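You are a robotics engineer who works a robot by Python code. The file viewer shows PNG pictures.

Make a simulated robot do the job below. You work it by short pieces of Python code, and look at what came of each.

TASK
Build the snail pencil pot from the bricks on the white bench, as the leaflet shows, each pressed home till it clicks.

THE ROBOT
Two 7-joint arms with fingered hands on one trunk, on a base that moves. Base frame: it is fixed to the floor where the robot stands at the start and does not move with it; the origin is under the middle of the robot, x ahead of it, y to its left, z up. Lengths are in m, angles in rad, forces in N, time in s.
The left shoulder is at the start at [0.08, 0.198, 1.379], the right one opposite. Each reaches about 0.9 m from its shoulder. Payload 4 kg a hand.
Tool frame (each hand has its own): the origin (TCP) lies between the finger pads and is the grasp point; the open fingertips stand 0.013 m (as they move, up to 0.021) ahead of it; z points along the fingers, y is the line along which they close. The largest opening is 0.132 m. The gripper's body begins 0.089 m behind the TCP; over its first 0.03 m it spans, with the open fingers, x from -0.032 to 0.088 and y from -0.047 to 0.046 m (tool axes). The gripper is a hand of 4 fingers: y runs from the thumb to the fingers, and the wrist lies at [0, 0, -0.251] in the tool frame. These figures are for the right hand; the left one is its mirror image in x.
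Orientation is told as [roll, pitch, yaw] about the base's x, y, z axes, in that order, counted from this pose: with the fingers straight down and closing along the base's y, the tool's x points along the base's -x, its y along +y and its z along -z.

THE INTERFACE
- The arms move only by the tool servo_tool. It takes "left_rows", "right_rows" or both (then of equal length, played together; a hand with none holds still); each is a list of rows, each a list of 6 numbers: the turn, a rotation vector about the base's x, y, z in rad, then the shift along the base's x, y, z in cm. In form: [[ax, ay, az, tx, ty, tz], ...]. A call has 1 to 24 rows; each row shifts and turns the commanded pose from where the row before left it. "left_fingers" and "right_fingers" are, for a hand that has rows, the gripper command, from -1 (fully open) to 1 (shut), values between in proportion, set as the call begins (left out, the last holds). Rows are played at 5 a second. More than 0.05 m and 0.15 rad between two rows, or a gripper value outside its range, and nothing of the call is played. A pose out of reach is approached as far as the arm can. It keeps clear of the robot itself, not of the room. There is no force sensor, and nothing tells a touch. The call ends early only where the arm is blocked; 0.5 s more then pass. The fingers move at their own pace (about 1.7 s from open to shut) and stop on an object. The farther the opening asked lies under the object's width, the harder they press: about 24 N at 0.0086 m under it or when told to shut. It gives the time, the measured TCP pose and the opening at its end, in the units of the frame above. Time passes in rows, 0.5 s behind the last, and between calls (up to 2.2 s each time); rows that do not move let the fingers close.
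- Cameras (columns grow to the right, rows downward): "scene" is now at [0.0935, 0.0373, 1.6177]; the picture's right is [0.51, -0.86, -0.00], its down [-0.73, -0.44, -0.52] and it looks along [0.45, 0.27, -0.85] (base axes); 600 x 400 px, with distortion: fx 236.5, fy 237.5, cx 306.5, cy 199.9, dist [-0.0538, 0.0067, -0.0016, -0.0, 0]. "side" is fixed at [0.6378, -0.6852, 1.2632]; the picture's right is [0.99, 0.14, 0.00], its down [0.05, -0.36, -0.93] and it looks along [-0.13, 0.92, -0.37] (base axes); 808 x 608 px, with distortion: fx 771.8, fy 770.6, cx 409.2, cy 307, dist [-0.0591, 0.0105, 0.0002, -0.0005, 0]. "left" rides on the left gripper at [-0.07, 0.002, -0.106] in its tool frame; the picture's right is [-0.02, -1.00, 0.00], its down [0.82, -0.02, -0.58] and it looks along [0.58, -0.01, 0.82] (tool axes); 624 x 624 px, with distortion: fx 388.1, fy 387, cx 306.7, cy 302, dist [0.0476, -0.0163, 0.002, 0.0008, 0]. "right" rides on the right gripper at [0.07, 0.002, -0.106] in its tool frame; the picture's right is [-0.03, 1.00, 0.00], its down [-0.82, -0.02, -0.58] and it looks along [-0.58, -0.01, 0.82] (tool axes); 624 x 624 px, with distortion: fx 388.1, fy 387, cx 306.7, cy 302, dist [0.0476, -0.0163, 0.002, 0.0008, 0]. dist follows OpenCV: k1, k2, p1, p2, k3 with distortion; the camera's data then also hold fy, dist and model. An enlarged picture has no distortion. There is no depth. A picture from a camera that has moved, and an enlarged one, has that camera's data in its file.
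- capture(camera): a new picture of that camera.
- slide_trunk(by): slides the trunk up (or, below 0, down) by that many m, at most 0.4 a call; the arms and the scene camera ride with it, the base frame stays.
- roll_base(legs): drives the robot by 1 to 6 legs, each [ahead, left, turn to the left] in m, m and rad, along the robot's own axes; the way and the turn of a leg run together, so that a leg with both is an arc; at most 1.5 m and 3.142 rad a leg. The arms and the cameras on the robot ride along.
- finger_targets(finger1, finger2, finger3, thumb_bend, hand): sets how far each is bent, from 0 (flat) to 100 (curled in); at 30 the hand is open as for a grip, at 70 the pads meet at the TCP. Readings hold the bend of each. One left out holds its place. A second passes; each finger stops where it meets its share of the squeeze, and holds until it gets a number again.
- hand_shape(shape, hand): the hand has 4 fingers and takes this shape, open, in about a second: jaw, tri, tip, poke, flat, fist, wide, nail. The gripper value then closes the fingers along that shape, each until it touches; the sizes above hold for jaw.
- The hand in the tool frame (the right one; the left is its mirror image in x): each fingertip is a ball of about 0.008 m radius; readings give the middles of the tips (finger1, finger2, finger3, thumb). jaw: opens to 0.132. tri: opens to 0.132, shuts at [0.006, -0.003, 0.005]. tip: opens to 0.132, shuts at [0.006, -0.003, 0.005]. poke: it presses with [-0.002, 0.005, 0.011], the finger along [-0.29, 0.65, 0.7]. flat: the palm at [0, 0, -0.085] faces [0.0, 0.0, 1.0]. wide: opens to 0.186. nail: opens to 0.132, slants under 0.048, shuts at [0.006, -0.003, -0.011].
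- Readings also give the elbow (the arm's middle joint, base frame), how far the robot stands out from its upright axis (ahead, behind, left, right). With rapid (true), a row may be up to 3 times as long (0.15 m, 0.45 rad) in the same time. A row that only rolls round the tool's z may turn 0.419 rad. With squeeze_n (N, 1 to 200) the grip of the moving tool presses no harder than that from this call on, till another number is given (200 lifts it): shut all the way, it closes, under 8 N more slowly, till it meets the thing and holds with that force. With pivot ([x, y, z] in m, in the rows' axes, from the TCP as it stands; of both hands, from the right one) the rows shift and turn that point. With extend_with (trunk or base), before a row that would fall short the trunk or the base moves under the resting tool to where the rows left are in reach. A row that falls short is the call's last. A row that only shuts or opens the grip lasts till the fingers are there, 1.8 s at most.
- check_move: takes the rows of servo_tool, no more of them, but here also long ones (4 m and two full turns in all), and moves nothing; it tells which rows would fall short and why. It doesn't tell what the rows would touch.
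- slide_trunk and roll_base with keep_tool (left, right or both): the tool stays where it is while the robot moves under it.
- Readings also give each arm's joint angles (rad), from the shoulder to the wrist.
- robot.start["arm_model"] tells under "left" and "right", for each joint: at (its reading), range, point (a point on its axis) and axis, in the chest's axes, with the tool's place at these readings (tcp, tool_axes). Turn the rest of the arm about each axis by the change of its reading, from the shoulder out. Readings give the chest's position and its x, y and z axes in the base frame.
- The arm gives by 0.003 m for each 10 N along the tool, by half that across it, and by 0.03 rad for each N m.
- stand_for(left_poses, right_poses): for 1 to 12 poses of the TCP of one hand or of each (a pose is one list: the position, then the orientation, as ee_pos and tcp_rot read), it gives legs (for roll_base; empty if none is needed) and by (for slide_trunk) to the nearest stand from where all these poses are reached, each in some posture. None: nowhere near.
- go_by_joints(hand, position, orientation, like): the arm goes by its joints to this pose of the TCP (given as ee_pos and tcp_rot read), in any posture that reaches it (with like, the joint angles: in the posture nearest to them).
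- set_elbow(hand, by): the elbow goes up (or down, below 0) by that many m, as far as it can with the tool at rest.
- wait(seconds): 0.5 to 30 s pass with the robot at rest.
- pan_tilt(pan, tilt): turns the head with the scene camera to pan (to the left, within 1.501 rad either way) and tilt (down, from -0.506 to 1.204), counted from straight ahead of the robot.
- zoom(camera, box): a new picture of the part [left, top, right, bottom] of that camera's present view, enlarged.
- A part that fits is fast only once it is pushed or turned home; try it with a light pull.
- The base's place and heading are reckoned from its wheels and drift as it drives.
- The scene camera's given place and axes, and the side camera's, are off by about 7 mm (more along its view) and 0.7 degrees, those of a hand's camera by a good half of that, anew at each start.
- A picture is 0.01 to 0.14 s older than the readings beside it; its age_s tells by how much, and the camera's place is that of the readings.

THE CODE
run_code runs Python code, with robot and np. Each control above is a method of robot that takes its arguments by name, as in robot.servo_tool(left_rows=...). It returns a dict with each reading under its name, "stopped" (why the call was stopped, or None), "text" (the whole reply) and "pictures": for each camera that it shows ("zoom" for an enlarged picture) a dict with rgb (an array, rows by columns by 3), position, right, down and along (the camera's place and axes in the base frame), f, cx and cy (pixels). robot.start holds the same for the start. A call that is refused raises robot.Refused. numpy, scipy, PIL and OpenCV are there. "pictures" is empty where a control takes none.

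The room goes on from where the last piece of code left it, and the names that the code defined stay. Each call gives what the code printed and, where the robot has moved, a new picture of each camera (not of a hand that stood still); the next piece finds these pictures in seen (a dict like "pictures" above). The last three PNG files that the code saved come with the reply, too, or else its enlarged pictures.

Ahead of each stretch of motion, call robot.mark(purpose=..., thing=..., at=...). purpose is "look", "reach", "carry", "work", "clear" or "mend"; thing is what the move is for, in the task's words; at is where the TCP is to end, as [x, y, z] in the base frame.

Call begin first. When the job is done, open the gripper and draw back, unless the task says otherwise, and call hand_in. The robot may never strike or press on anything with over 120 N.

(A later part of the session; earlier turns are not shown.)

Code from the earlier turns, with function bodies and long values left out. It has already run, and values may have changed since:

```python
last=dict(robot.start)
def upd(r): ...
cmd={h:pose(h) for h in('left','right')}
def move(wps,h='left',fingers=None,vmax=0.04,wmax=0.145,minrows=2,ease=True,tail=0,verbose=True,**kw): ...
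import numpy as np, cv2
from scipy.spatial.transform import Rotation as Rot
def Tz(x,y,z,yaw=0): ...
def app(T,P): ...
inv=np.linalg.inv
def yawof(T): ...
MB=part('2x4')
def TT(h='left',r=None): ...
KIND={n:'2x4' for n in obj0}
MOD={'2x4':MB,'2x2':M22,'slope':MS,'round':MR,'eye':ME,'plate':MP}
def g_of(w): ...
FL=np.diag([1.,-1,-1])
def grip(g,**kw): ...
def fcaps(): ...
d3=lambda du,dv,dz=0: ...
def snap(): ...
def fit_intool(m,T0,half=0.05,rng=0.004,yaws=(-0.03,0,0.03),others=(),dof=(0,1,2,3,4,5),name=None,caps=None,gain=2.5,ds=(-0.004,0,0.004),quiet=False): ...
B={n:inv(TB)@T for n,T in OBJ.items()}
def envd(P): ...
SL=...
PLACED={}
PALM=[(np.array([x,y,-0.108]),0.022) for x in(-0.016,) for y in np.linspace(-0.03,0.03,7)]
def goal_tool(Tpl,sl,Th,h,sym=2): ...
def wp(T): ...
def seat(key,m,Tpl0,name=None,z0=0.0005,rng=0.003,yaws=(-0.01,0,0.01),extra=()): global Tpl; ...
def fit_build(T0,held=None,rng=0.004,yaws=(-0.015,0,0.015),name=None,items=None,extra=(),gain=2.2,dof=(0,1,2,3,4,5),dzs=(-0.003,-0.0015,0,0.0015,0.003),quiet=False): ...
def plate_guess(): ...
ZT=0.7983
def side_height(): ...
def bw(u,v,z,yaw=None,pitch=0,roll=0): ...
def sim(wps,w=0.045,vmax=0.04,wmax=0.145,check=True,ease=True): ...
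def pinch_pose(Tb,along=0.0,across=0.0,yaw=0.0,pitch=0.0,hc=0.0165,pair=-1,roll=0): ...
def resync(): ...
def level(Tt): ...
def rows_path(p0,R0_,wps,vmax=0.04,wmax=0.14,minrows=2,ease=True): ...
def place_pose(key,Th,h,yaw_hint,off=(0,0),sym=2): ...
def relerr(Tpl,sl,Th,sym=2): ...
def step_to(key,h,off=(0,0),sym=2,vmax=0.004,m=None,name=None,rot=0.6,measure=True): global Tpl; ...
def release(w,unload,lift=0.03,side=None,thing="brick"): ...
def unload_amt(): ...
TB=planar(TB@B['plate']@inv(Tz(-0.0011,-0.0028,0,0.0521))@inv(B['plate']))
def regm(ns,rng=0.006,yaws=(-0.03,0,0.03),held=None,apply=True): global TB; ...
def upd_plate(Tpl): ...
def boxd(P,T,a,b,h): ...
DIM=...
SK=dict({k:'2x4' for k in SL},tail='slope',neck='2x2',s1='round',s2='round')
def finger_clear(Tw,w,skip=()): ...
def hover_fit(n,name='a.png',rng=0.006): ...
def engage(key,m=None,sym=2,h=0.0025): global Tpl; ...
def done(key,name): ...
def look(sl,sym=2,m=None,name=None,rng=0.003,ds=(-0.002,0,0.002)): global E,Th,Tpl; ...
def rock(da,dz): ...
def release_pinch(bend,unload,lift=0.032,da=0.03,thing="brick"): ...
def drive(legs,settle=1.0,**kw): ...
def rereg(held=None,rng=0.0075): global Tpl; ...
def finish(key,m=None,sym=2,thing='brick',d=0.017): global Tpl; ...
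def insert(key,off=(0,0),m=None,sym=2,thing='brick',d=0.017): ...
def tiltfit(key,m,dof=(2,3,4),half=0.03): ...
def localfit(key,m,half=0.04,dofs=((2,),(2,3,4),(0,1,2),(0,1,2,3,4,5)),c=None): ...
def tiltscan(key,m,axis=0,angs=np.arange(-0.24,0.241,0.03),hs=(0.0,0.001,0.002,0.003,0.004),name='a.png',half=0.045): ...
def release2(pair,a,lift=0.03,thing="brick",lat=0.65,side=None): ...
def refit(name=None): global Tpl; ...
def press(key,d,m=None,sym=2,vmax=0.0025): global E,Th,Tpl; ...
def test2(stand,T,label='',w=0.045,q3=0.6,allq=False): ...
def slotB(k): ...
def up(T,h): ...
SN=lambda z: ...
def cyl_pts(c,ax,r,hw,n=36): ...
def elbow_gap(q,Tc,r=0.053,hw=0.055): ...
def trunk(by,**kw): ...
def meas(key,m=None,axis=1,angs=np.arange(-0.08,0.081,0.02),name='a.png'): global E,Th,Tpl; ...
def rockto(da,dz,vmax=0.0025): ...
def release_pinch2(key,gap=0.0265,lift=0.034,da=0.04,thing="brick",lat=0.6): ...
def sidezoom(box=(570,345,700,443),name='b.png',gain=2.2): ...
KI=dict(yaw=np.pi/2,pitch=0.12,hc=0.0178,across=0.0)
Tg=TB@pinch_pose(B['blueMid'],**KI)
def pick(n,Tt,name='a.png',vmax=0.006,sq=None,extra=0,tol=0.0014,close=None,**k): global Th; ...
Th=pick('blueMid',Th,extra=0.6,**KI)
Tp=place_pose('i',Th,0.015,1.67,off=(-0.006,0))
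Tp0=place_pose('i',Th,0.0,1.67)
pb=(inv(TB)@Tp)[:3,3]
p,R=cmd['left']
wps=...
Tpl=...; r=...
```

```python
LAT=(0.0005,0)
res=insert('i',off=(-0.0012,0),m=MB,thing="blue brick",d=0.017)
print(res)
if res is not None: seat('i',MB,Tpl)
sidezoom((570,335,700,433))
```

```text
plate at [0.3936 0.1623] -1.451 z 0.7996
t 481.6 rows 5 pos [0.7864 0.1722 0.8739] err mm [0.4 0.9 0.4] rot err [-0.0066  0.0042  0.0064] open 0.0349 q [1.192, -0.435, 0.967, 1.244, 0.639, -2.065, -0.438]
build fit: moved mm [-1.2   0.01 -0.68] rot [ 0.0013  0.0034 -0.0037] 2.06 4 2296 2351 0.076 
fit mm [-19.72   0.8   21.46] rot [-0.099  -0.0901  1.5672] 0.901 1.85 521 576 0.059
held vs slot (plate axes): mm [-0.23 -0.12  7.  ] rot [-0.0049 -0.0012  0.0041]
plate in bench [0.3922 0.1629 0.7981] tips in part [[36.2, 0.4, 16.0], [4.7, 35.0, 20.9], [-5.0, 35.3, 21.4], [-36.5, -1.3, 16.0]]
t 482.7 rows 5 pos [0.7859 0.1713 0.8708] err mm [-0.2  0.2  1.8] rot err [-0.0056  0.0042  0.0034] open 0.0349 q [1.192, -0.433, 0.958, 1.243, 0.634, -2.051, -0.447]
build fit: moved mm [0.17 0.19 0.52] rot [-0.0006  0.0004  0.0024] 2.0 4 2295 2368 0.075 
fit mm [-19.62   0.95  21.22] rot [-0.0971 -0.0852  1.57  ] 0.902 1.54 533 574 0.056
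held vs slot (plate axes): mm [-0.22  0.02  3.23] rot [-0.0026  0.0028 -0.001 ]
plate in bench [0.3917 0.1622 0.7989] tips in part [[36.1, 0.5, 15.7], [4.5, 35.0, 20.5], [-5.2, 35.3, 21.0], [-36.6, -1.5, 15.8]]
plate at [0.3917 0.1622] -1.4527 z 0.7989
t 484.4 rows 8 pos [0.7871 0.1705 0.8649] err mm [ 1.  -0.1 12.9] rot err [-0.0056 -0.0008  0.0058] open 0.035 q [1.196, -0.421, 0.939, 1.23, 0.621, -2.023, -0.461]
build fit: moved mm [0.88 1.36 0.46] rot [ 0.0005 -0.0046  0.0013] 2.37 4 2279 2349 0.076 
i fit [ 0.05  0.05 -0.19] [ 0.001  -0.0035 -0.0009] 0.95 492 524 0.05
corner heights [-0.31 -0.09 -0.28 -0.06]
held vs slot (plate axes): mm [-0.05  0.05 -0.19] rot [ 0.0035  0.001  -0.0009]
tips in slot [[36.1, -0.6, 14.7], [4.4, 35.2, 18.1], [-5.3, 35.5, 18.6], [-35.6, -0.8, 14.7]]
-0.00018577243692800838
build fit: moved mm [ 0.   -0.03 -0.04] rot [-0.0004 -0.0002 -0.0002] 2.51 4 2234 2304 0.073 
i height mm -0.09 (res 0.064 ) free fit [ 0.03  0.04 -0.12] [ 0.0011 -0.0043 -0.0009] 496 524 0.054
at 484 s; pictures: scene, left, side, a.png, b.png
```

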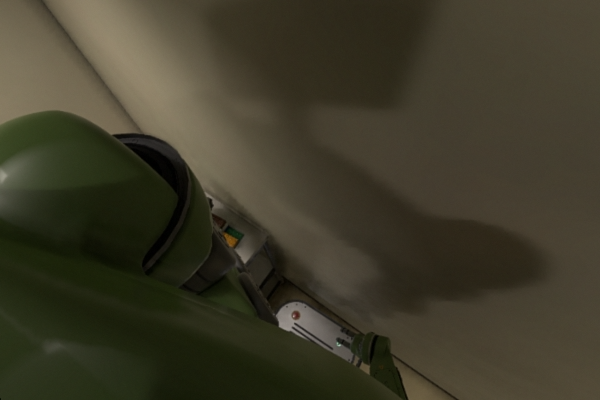

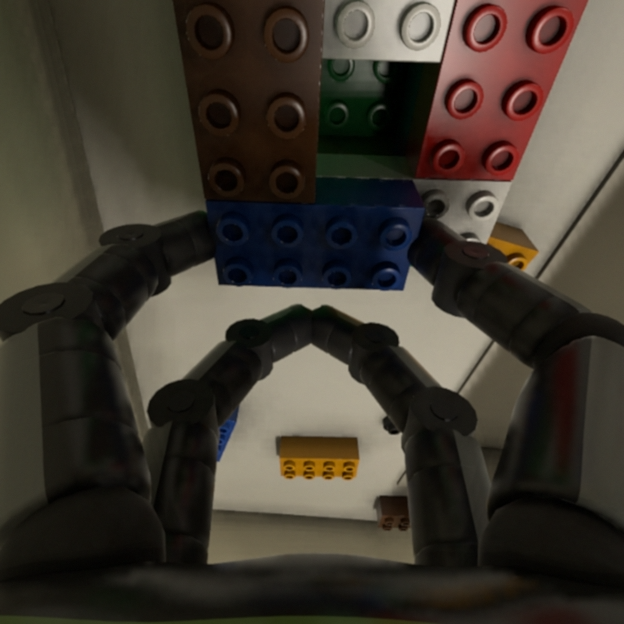

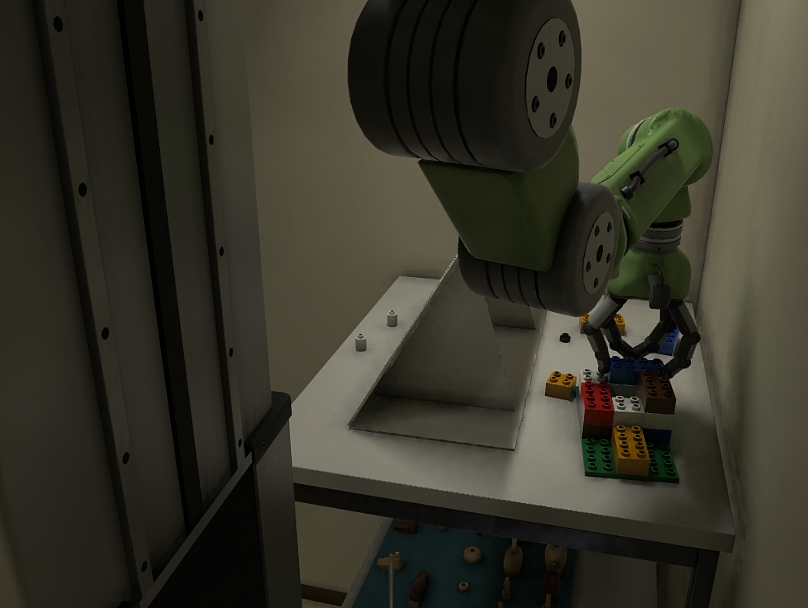

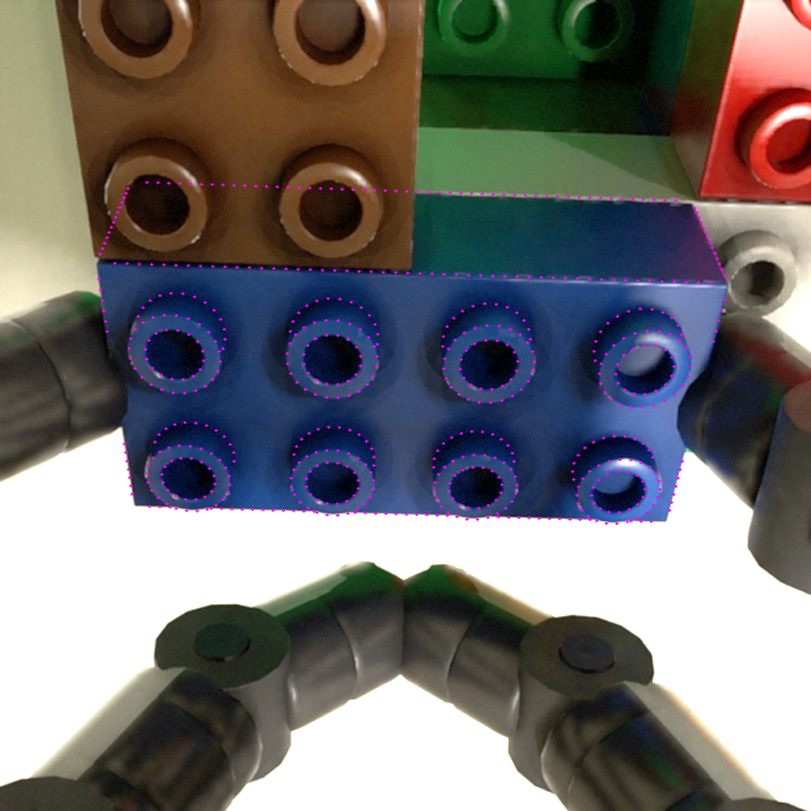

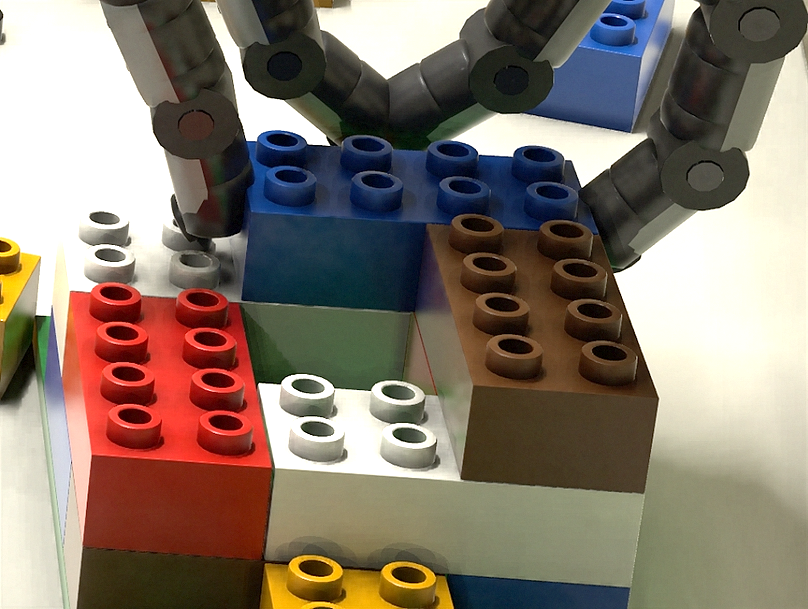

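```python
release2(-1,0.045,lift=0.032,thing="blue brick");done('i','blueMid')
refit();seat('i',MB,Tpl)
def handsph2(T,A):
    S=[]
    for (x,sg),a in zip(((-0.018,1),(0.018,1),(0.018,-1),(-0.018,-1)),A):
        J=[np.array([x,sg*a,0.005]),np.array([x,sg*(0.042+(a-0.029)*0.8),-0.012]),np.array([x,sg*(0.051+(a-0.029)*0.4),-0.044]),np.array([x,sg*0.033,-0.088])]
        for A_,B_,r in((J[0],J[1],0.0088),(J[1],J[2],0.0095),(J[2],J[3],0.0105)):
            for s in np.linspace(0,1,6):S.append([*(A_+s*(B_-A_)),r])
        for z in(-0.1,-0.125):S.append([x,sg*0.03,z,0.018])
    S+=[[0.035,y,z,0.012] for y in(-0.01,0.01) for z in(-0.105,-0.13)]+[[-0.08,y,-0.115,0.02] for y in(-0.008,0.008)]+[[-0.05,0,-0.12,0.02],[0,0,-0.16,0.036],[0,0,-0.2,0.042]]
    S=np.array(S);return app(T,S[:,:3]),S[:,3]
def fclear(Tw,A,skip=(),n=5):
    T=inv(TB)@Tw;P,r=handsph2(T,A);out={}
    for k in B:
        if k not in skip:out[k]=(boxd(P,B[k],*DIM[KIND[k]])-r).min()
    for k in PLACED:
        if k not in skip:out[k]=(boxd(P,B['plate']@SL[k],*DIM[SK[k]])-r).min()
    e=(envd(P)-r[:,None]).min(0);out.update(wall=e[0],lwall=e[1],leaflet=e[2],bench=(P[:,2]-r).min()-ZT)
    print('hand clearance mm',{k:float(round(v*1000,1)) for k,v in sorted(out.items(),key=lambda t:t[1])[:n]})
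KL=dict(pair=0,hc=0.0181,roll=-0.06,across=0.014)
Tg=TB@pinch_pose(B['blueFar'],**KL);print(np.round(inv(Tg)@TB@B['blueFar'],4)[:3,3]);AL=(0.0425,0.0425,0.0145,0.0145)
print(app(inv(TB@B['blueFar'])@Tg,np.array([[0,0.0377,0.005],[0,-0.0097,0.005]])))
fclear(Tg,AL,skip=('blueFar',));test2(SN(1.29),inv(TB)@Tg,'pick',q3=0.3)
Tp0=place_pose('l',inv(Tg)@TB@B['blueFar'],0,0.1);fclear(Tp0,AL);test2(SN(1.29),inv(TB)@up(Tp0,0.016),'l',q3=0.9);test2(SN(1.35),inv(TB)@up(Tp0,0.016),'l',q3=0.9)
```

```text
486.4 [[-0.0179, 0.0472, 0.0049], [0.0175, 0.0053, 0.0049], [0.0179, -0.0044, 0.0045], [-0.0192, -0.047, 0.0044]]
t 488.1 rows 6 pos [0.7875 0.1719 0.8969] err mm [1.3 1.  0.7] rot err [-0.0056  0.0032  0.0053] open 0.0772 q [1.192, -0.463, 1.038, 1.251, 0.684, -2.143, -0.394]
build fit: moved mm [0.16 0.7  0.48] rot [ 0.0028 -0.0047  0.0046] 3.08 4 2774 2849 0.072 
plate at [0.3924 0.1621] -1.4481 z 0.7988
build fit: moved mm [ 0.05 -0.    0.05] rot [-0.0003 -0.0003 -0.0002] 1.96 4 2210 2274 0.071 
i height mm -0.11 (res 0.057 ) free fit [-0.    0.08 -0.16] [ 0.0026 -0.0024 -0.0001] 526 556 0.049
[0.     0.0129 0.0239]
[[ 0.     -0.0236  0.0204]
 [ 0.      0.0237  0.0175]]
hand clearance mm {'wall': 7.4, 'bench': 8.4, 'yelA': 9.3, 'black2': 44.8, 'black1': 76.5}
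pick         r=0.58 D=0.618 err=0 q [ 1.29  0.72  0.3   0.55  0.68 -1.91 -0.92] arm [ 36. 140.  60.] hand [ 11. 146. 116.]
hand clearance mm {'i': 0.0, 'g': 4.0, 'j': 5.2, 'e': 9.1, 'f': 10.2}
l            r=0.32 D=0.356 err=0 q [ 1.25 -0.63  1.25  1.39  1.31 -2.85 -1.45] arm [ 80. 396.  71.] hand [ 84. 396.  68.]
l            r=0.32 D=0.386 err=0 q [ 1.25 -0.49  0.9   1.51  1.1  -2.61 -1.67] arm [ 80. 396.  73.] hand [ 84. 396.  68.]
at 488 s; pictures: scene, left, side, 1215_zoom.png, 1216_zoom.png, 1217_zoom.png
```

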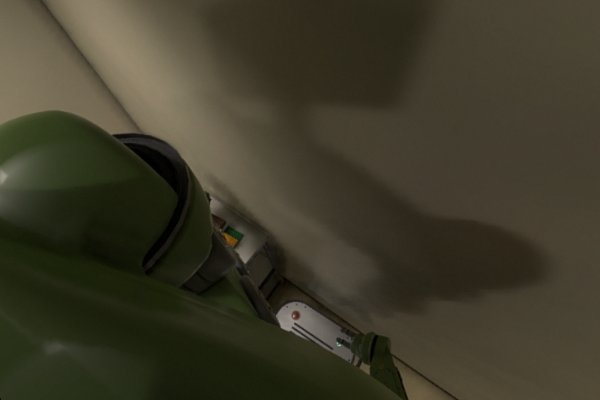

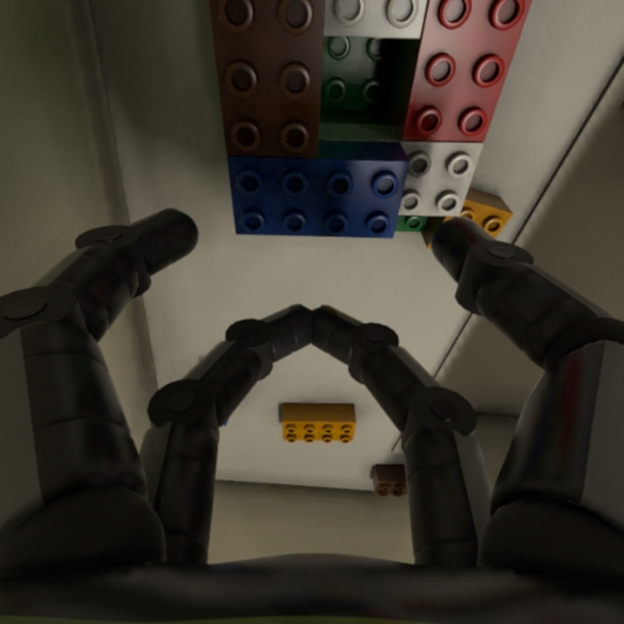

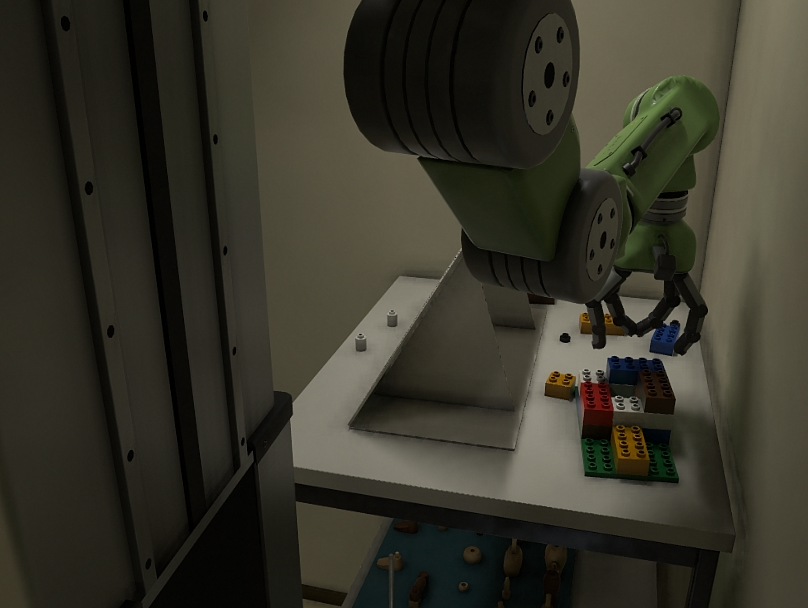

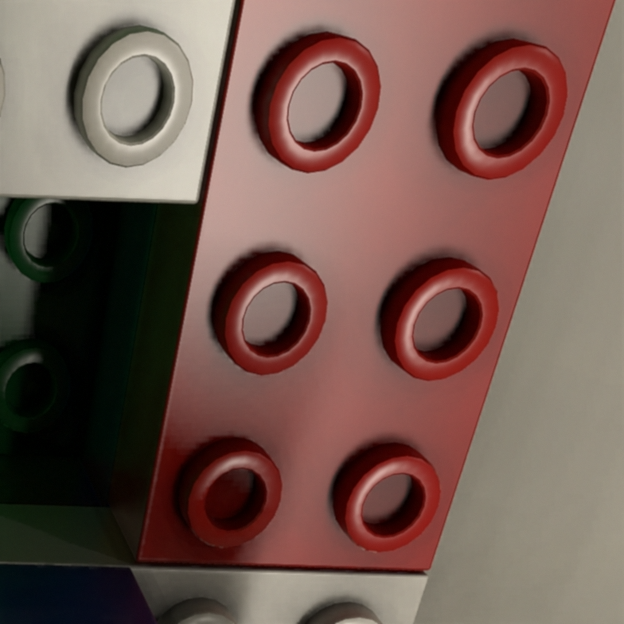

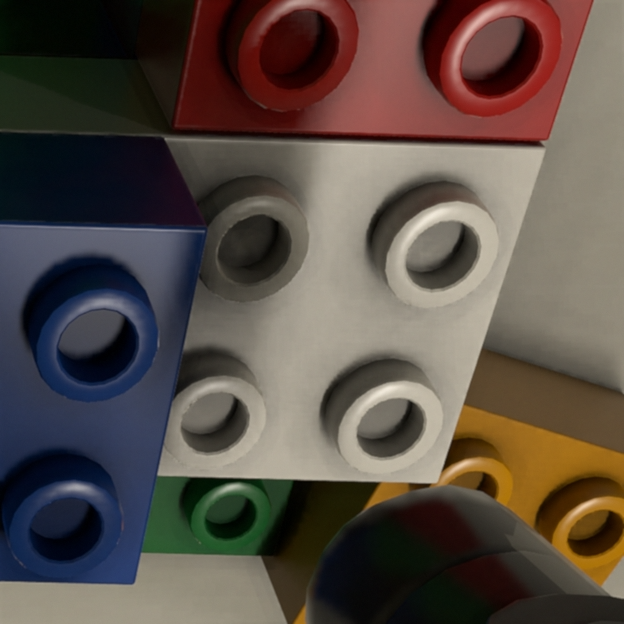

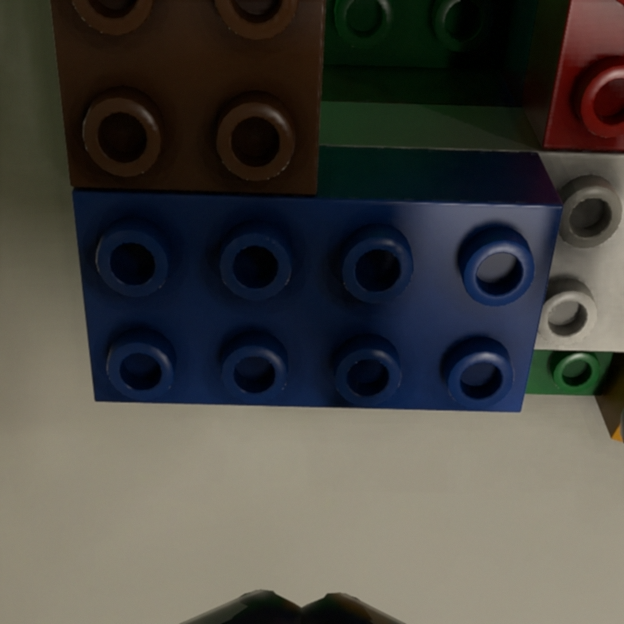

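```python
resync();KL=dict(pair=0,hc=0.0164,roll=-0.06,across=0.014)
Tg=TB@pinch_pose(B['blueFar'],**KL);DZ=0.085;Thv=up(Tg,0.038+DZ);pb=(inv(TB)@Thv)[:3,3];print(pb)
wps=[bw(0.41,0.32,0.925,1.52,pitch=0.05,roll=-0.04),bw(pb[0]-0.008,pb[1]-0.025,pb[2],1.39,roll=-0.06),wp(Thv)]
if sim(wps,w=0.069):
    robot.mark(purpose="reach",thing="blue brick",at=[float(x) for x in Tg[:3,3]])
    r=move(wps,fingers=g_of(0.069),tail=0,vmax=0.035)
    if not r['stopped']:
        Rk=cmd['left'][1];r=trunk(-DZ);cmd['left']=(cmd['left'][0],Rk)
        Th=hover_fit('blueFar');print(last['left_fingertips'],last['left_joint angles'])
        sidezoom((620,250,740,340))
```

```text
[0.434  0.4265 0.9427]
rows 9 min clearance mm [wall,left wall,leaflet] arm [ 36. 140.  71.] @ [8 8 2] hand [  6. 146. 110.] @ [8 8 0] ik 0.0 q end [ 1.29  0.64  0.48  0.53  0.74 -2.04 -0.85]
t 491.1 rows 10 pos [0.8485 0.3614 0.9453] err mm [ 2.2 -1.1  2.6] rot err [-0.0026  0.005   0.0045] open 0.0692 q [1.292, 0.628, 0.532, 0.497, 0.738, -2.04, -0.845]
trunk 492.6 None [0.5406, -0.363, 1.291] [0.847, 0.3612, 0.861]
fit mm [ 0.08 10.45 62.87] rot [0.0507 0.0012 0.0028] 0.793 3.37 669 686 0.049
blueFar vs map mm [ 0.5 -1.3  0.5] 0.002
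[[-0.0182, 0.0433, 0.0047], [0.0181, 0.0423, 0.0056], [0.018, -0.0435, 0.0052], [-0.0188, -0.0427, 0.0051]] [1.293, 0.632, 0.506, 0.532, 0.749, -2.056, -0.834]
at 493 s; pictures: scene, right, left, side, a.png, b.png
```

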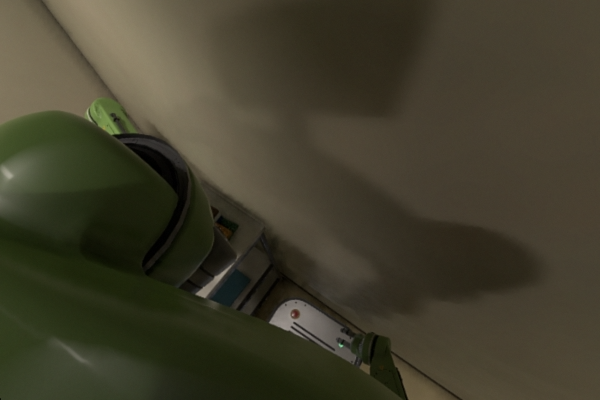

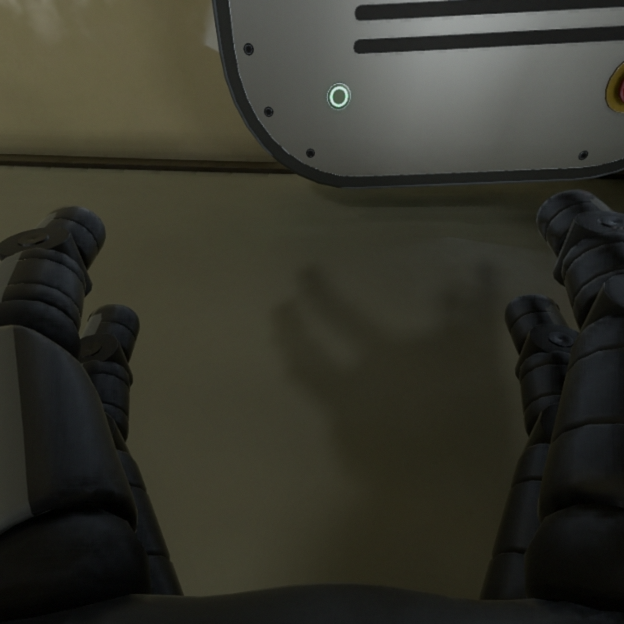

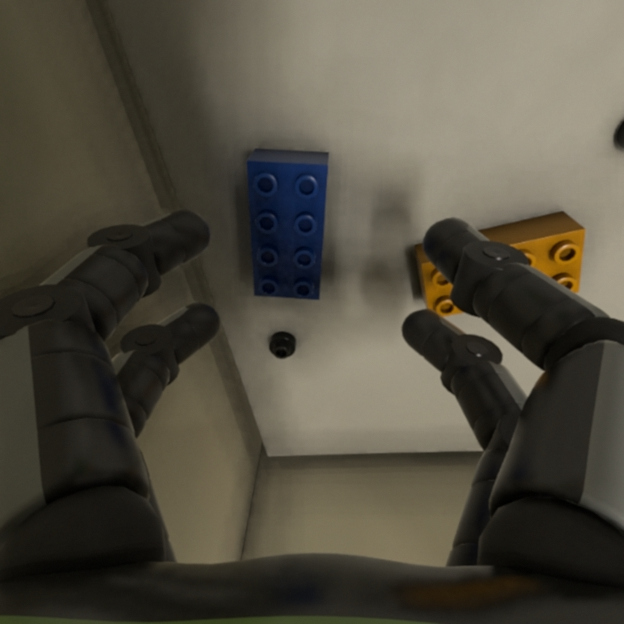

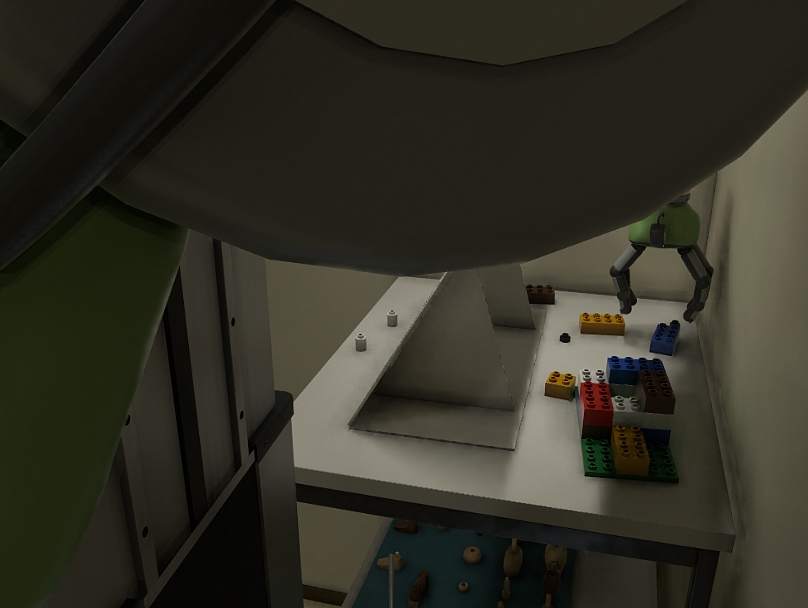

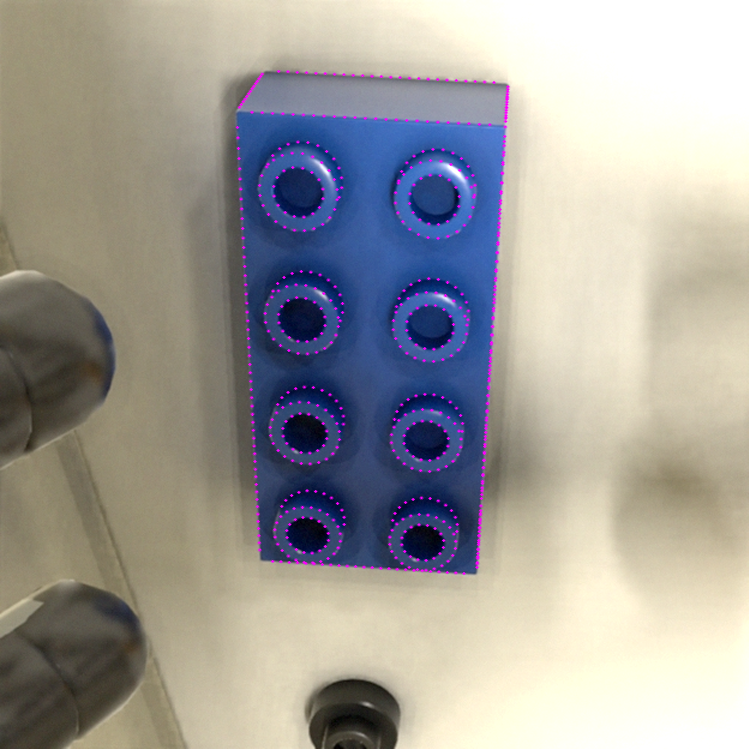

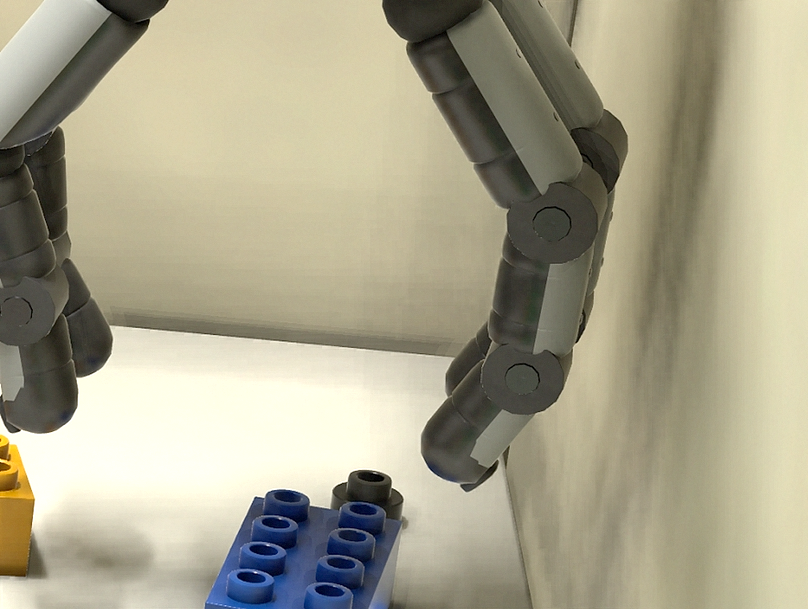

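```python
r=upd(robot.finger_targets(finger3=65.5,thumb_bend=65.5,hand='left'));print(r['left_fingertips'])
def closeall():
    r=upd(robot.finger_targets(finger1=80,finger2=80,finger3=80,thumb_bend=80,hand='left'));print('close',r['time'],r['left_fingertips'],r['left_bend'])
Th=pick('blueFar',Th,close=closeall,**KL)
sidezoom((610,270,730,360))
```

```text
[[-0.0182, 0.0433, 0.0047], [0.0181, 0.0423, 0.0056], [0.0182, -0.0172, 0.0053], [-0.0187, -0.0167, 0.0049]]
t 495.8 rows 8 pos [0.8445 0.3619 0.8191] err mm [-2.1 -0.5 -0.4] rot err [-0.0025  0.0051  0.0072] open 0.044 q [1.295, 0.682, 0.37, 0.508, 0.667, -1.901, -0.925]
fit mm [ 0.09 13.75 20.79] rot [0.044  0.0037 0.0032] 0.781 2.68 641 676 0.055
part off by mm (base axes) [ 0.7 -0.1  1.5]
t 496.7 rows 2 pos [0.8471 0.3615 0.8197] err mm [-0.1 -0.8 -1.1] rot err [-0.0038  0.0044  0.0042] open 0.044 q [1.292, 0.675, 0.382, 0.511, 0.67, -1.909, -0.916]
close 497.8 [[-0.0176, 0.043, 0.006], [0.0179, 0.0406, 0.0066], [0.0179, -0.002, -0.0009], [-0.0177, 0.0018, 0.0007]] [49.0, 50.0, 74.0, 75.0]
fit mm [ 0.7  16.89 20.15] rot [ 0.0642 -0.0098  0.0599] 0.41 1.91 163 370 0.084
tips in part [[-16.9, -26.2, 15.7], [18.4, -21.7, 15.2], [15.8, 21.2, 19.9], [-19.5, 15.2, 18.3]]
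at 498 s; pictures: scene, left, side, a.png, b.png
```

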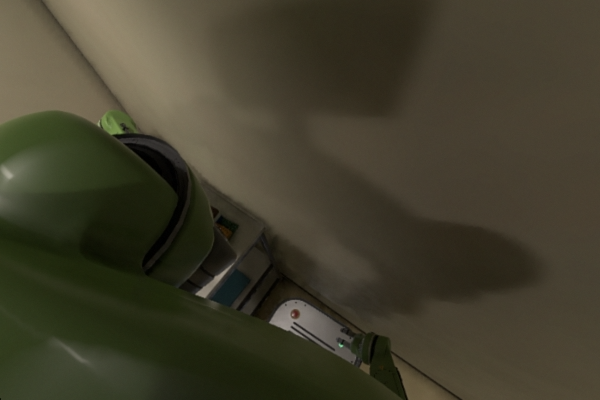

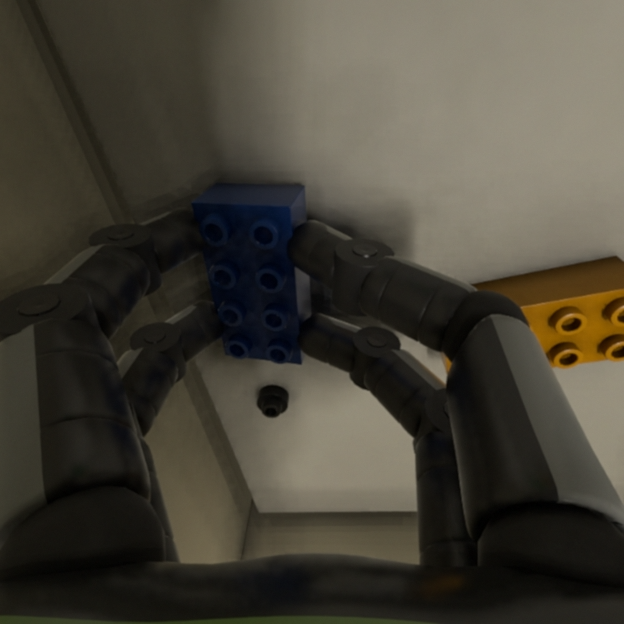

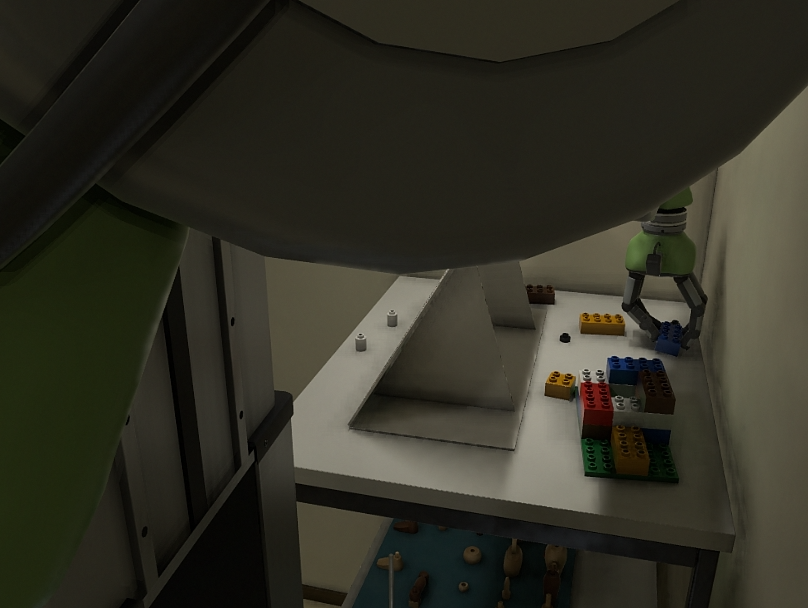

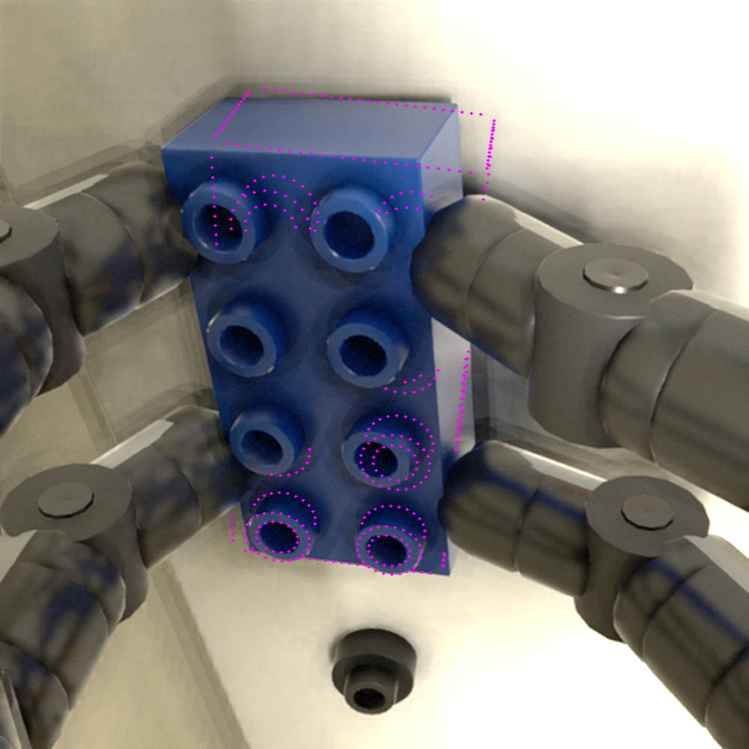

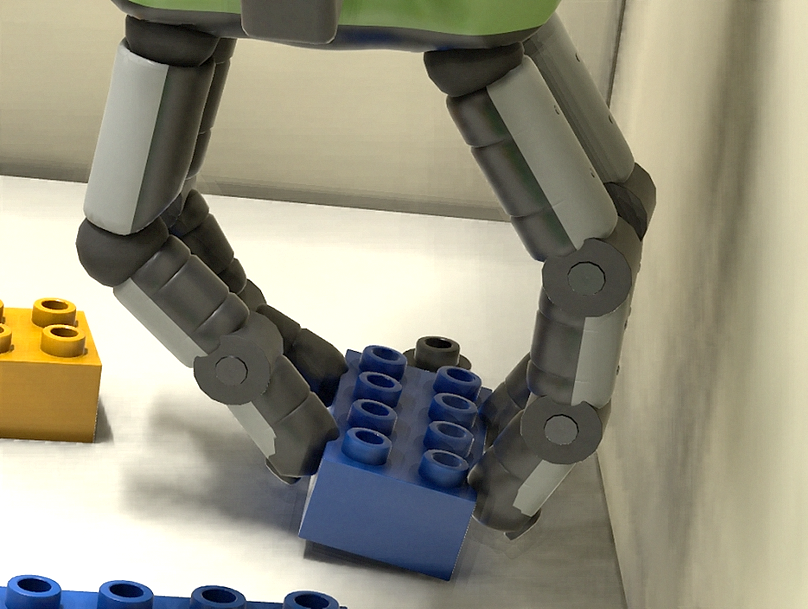

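```python
robot.mark(purpose="mend",thing="blue brick",at=[float(x) for x in cmd['left'][0]])
r=upd(robot.finger_targets(finger3=60.5,thumb_bend=60.5,hand='left'));print(r['time'],r['left_fingertips'])
snap();T0=inv(Tg)@TB@Tz(0.448,0.4238,ZT,1.382);T0[1,3]=0.018
Th=fit_intool(MB,T0,rng=0.006,yaws=np.arange(-0.09,0.091,0.03),name='a.png',caps=fcaps()+PALM)
print('tips in part',np.round(app(inv(Th),np.array(last['left_fingertips']))*1000,1).tolist(),(inv(TB)@TT()@Th)[:3,3])
```

```text
499.1 [[-0.0179, 0.0417, 0.0053], [0.0179, 0.0406, 0.0066], [0.0185, -0.0244, 0.005], [-0.0186, -0.0255, 0.0048]]
fit mm [ 0.91 15.   22.27] rot [ 0.0512  0.0041 -0.0427] 0.796 3.58 639 677 0.056
tips in part [[-19.8, -25.0, 18.4], [16.0, -25.5, 16.9], [19.3, 39.4, 15.2], [-17.7, 42.1, 15.4]] [0.4507 0.4233 0.7995]
at 499 s; pictures: scene, left, side, a.png
```

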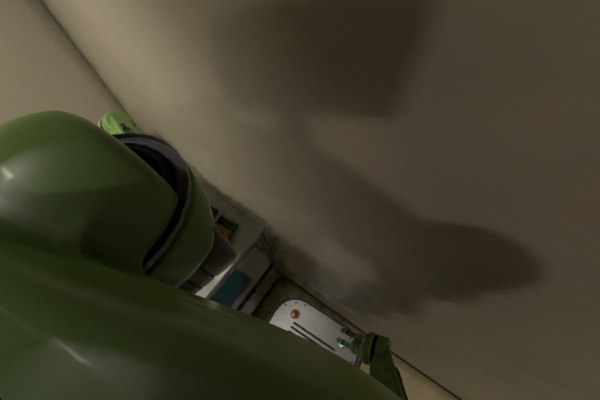

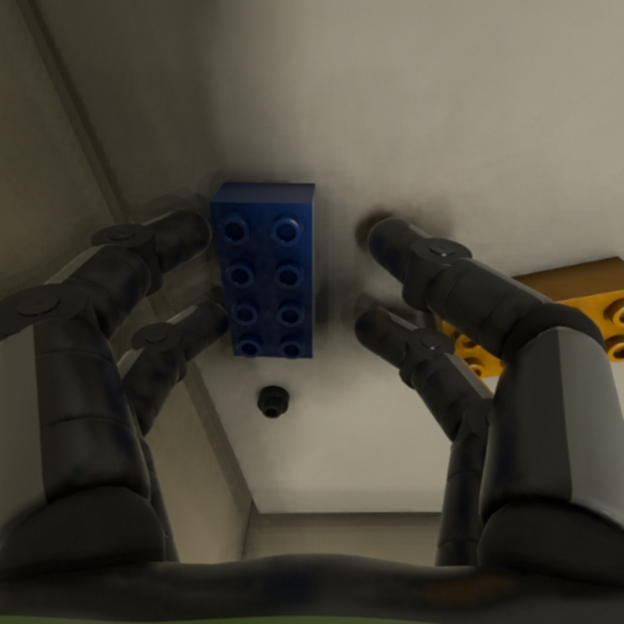

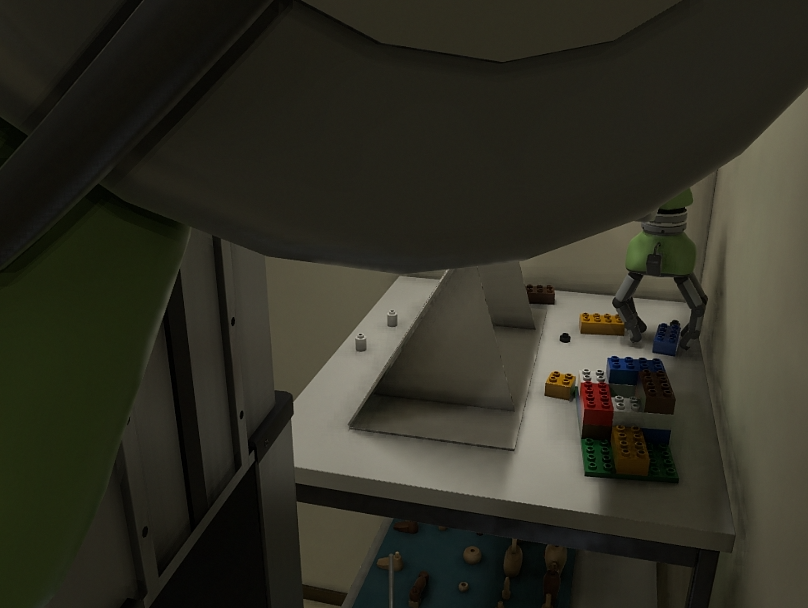

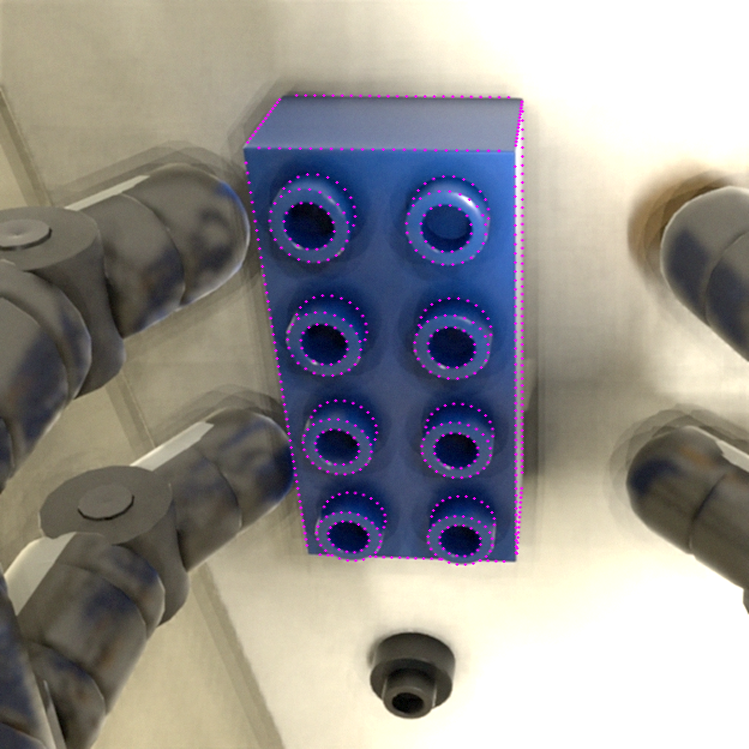

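```python
robot.mark(purpose="reach",thing="blue brick",at=[float(x) for x in cmd['left'][0]+[0,0,0.0012]])
p,R=cmd['left'];r=move([(p+[0,0,0.0012],None)],fingers=1.0,vmax=0.002,ease=False,minrows=1,tail=5);print(r['left_fingertips'],r['left_bend'])
snap();tp=np.array(last['left_fingertips']);T0=Th.copy();T0[1,3]=tp[:,1].mean()-0.001;T0[:3,:3]=Rot.from_rotvec([0.05,0,0]).as_matrix()@FL
Th=fit_intool(MB,T0,rng=0.005,yaws=np.arange(-0.09,0.091,0.03),name='a.png')
print('tips in part',np.round(app(inv(Th),np.array(last['left_fingertips']))*1000,1).tolist(),(inv(TB)@TT()@Th)[:3,3])
```

```text
t 500.7 rows 6 pos [0.8467 0.3618 0.8216] err mm [-0.5 -0.5 -0.4] rot err [-0.0044  0.0057  0.0062] open 0.0217 q [1.292, 0.677, 0.384, 0.51, 0.672, -1.915, -0.915]
[[-0.0177, 0.03, 0.0041], [0.0179, 0.0288, 0.005], [0.018, -0.0128, 0.0033], [-0.0174, -0.01, 0.0046]] [57.0, 58.0, 67.0, 67.0]
fit mm [ 0.12  7.51 22.51] rot [ 0.0482  0.0073 -0.0701] 0.777 2.86 549 580 0.044
tips in part [[-19.2, -20.3, 19.6], [16.4, -21.6, 18.4], [19.4, 19.9, 18.1], [-16.1, 19.5, 17.1]] [0.4431 0.4242 0.7995]
at 501 s; pictures: scene, left, side, a.png
```

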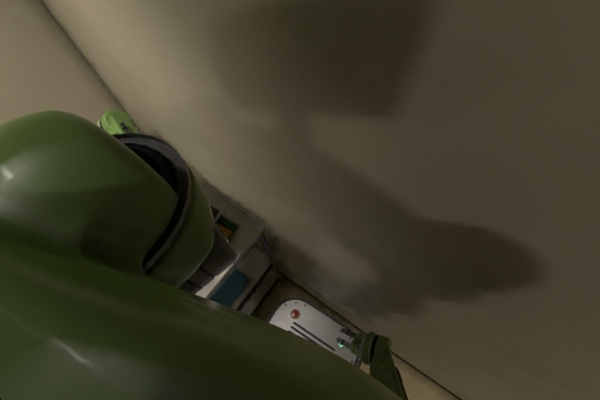

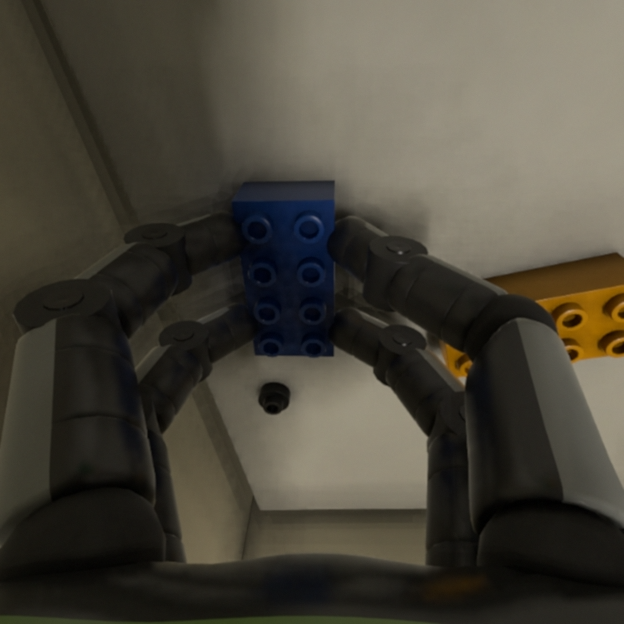

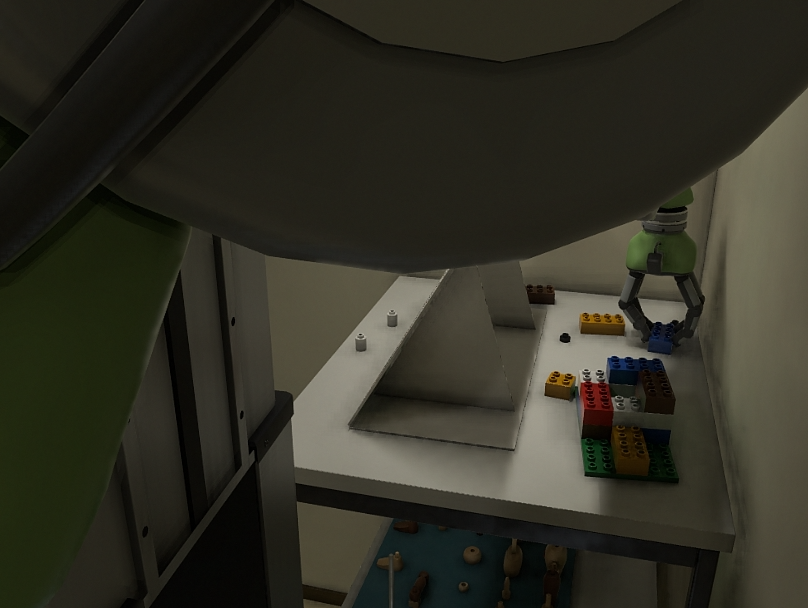

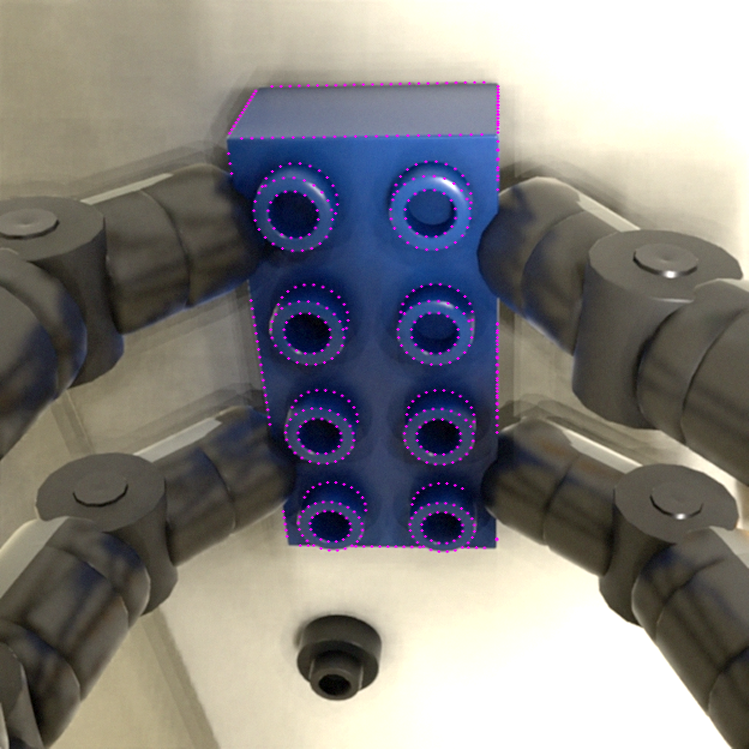

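```python
Tp0=place_pose('l',Th,0.0,0.1)
robot.mark(purpose="carry",thing="blue brick",at=[float(x) for x in Tp0[:3,3]])
Rk=cmd['left'][1];r=trunk(0.08);cmd['left']=(cmd['left'][0],Rk)
Th=fit_intool(MB,Th,rng=0.003,ds=(-0.002,0,0.002));print('tips in part',np.round(app(inv(Th),np.array(last['left_fingertips']))*1000,1).tolist())
Tp=place_pose('l',Th,0.026,0.1,off=(0,-0.004));Tp0=place_pose('l',Th,0.0,0.1);pb=(inv(TB)@Tp)[:3,3];print(pb,yawof(inv(TB)@Tp));fclear(Tp0,np.abs(np.array(last['left_fingertips'])[:,1]))
wps=[bw(0.405,0.35,0.905,1.0,roll=-0.05),bw(0.378,0.22,0.905,0.3,roll=-0.05),(app(TB,[pb[0],pb[1]+0.012,0.901]),Tp[:3,:3]),wp(Tp)]
if sim(wps+[wp(Tp0)],w=0.03):
    r=move(wps,tail=1,vmax=0.035)
    if not r['stopped']:
        Tpl=plate_guess();look(SL['l'],2,MB,name='a.png',rng=0.005)
```

```text
trunk 502.2 None [0.5408, -0.3614, 1.3692] [0.8479, 0.3626, 0.9011]
fit mm [ 0.17  7.53 22.52] rot [ 0.0498  0.0064 -0.0693] 0.921 2.29 563 580 0.051
tips in part [[-19.2, -20.2, 19.6], [16.4, -21.6, 18.5], [19.3, 20.0, 18.1], [-16.2, 19.6, 17.1]]
[0.374  0.1524 0.8919] 0.0533482294474979
hand clearance mm {'j': 3.4, 'g': 3.5, 'e': 3.8, 'i': 4.8, 'f': 8.6}
rows 14 min clearance mm [wall,left wall,leaflet] arm [ 37. 146.  57.] @ [0 0 6] hand [ 15. 152.  58.] @ [0 0 9] ik 0.0 q end [ 1.24 -0.49  0.78  1.55  0.94 -2.42 -1.88]
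t 505.9 rows 15 pos [0.7494 0.0974 0.8925] err mm [-1.6 -1.3  0.6] rot err [0.001  0.0002 0.0079] open 0.0218 q [1.251, -0.578, 0.956, 1.497, 0.988, -2.487, -1.84]
build fit: moved mm [-0.16 -1.8  -0.38] rot [-0.0045 -0.0026  0.0028] 2.17 4 2533 2669 0.095   <<< POOR
fit mm [ 0.03  7.46 22.4 ] rot [ 0.0517  0.0052 -0.0686] 0.901 1.68 572 579 0.063
held vs slot (plate axes): mm [ 1.46 -4.26 26.94] rot [0.0031 0.0055 0.0045]
plate in bench [0.3906 0.162  0.7979] tips in part [[-19.1, -20.3, 19.5], [16.5, -21.6, 18.4], [19.4, 19.9, 18.0], [-16.1, 19.5, 16.9]]
at 506 s; pictures: scene, right, left, side, a.png
```

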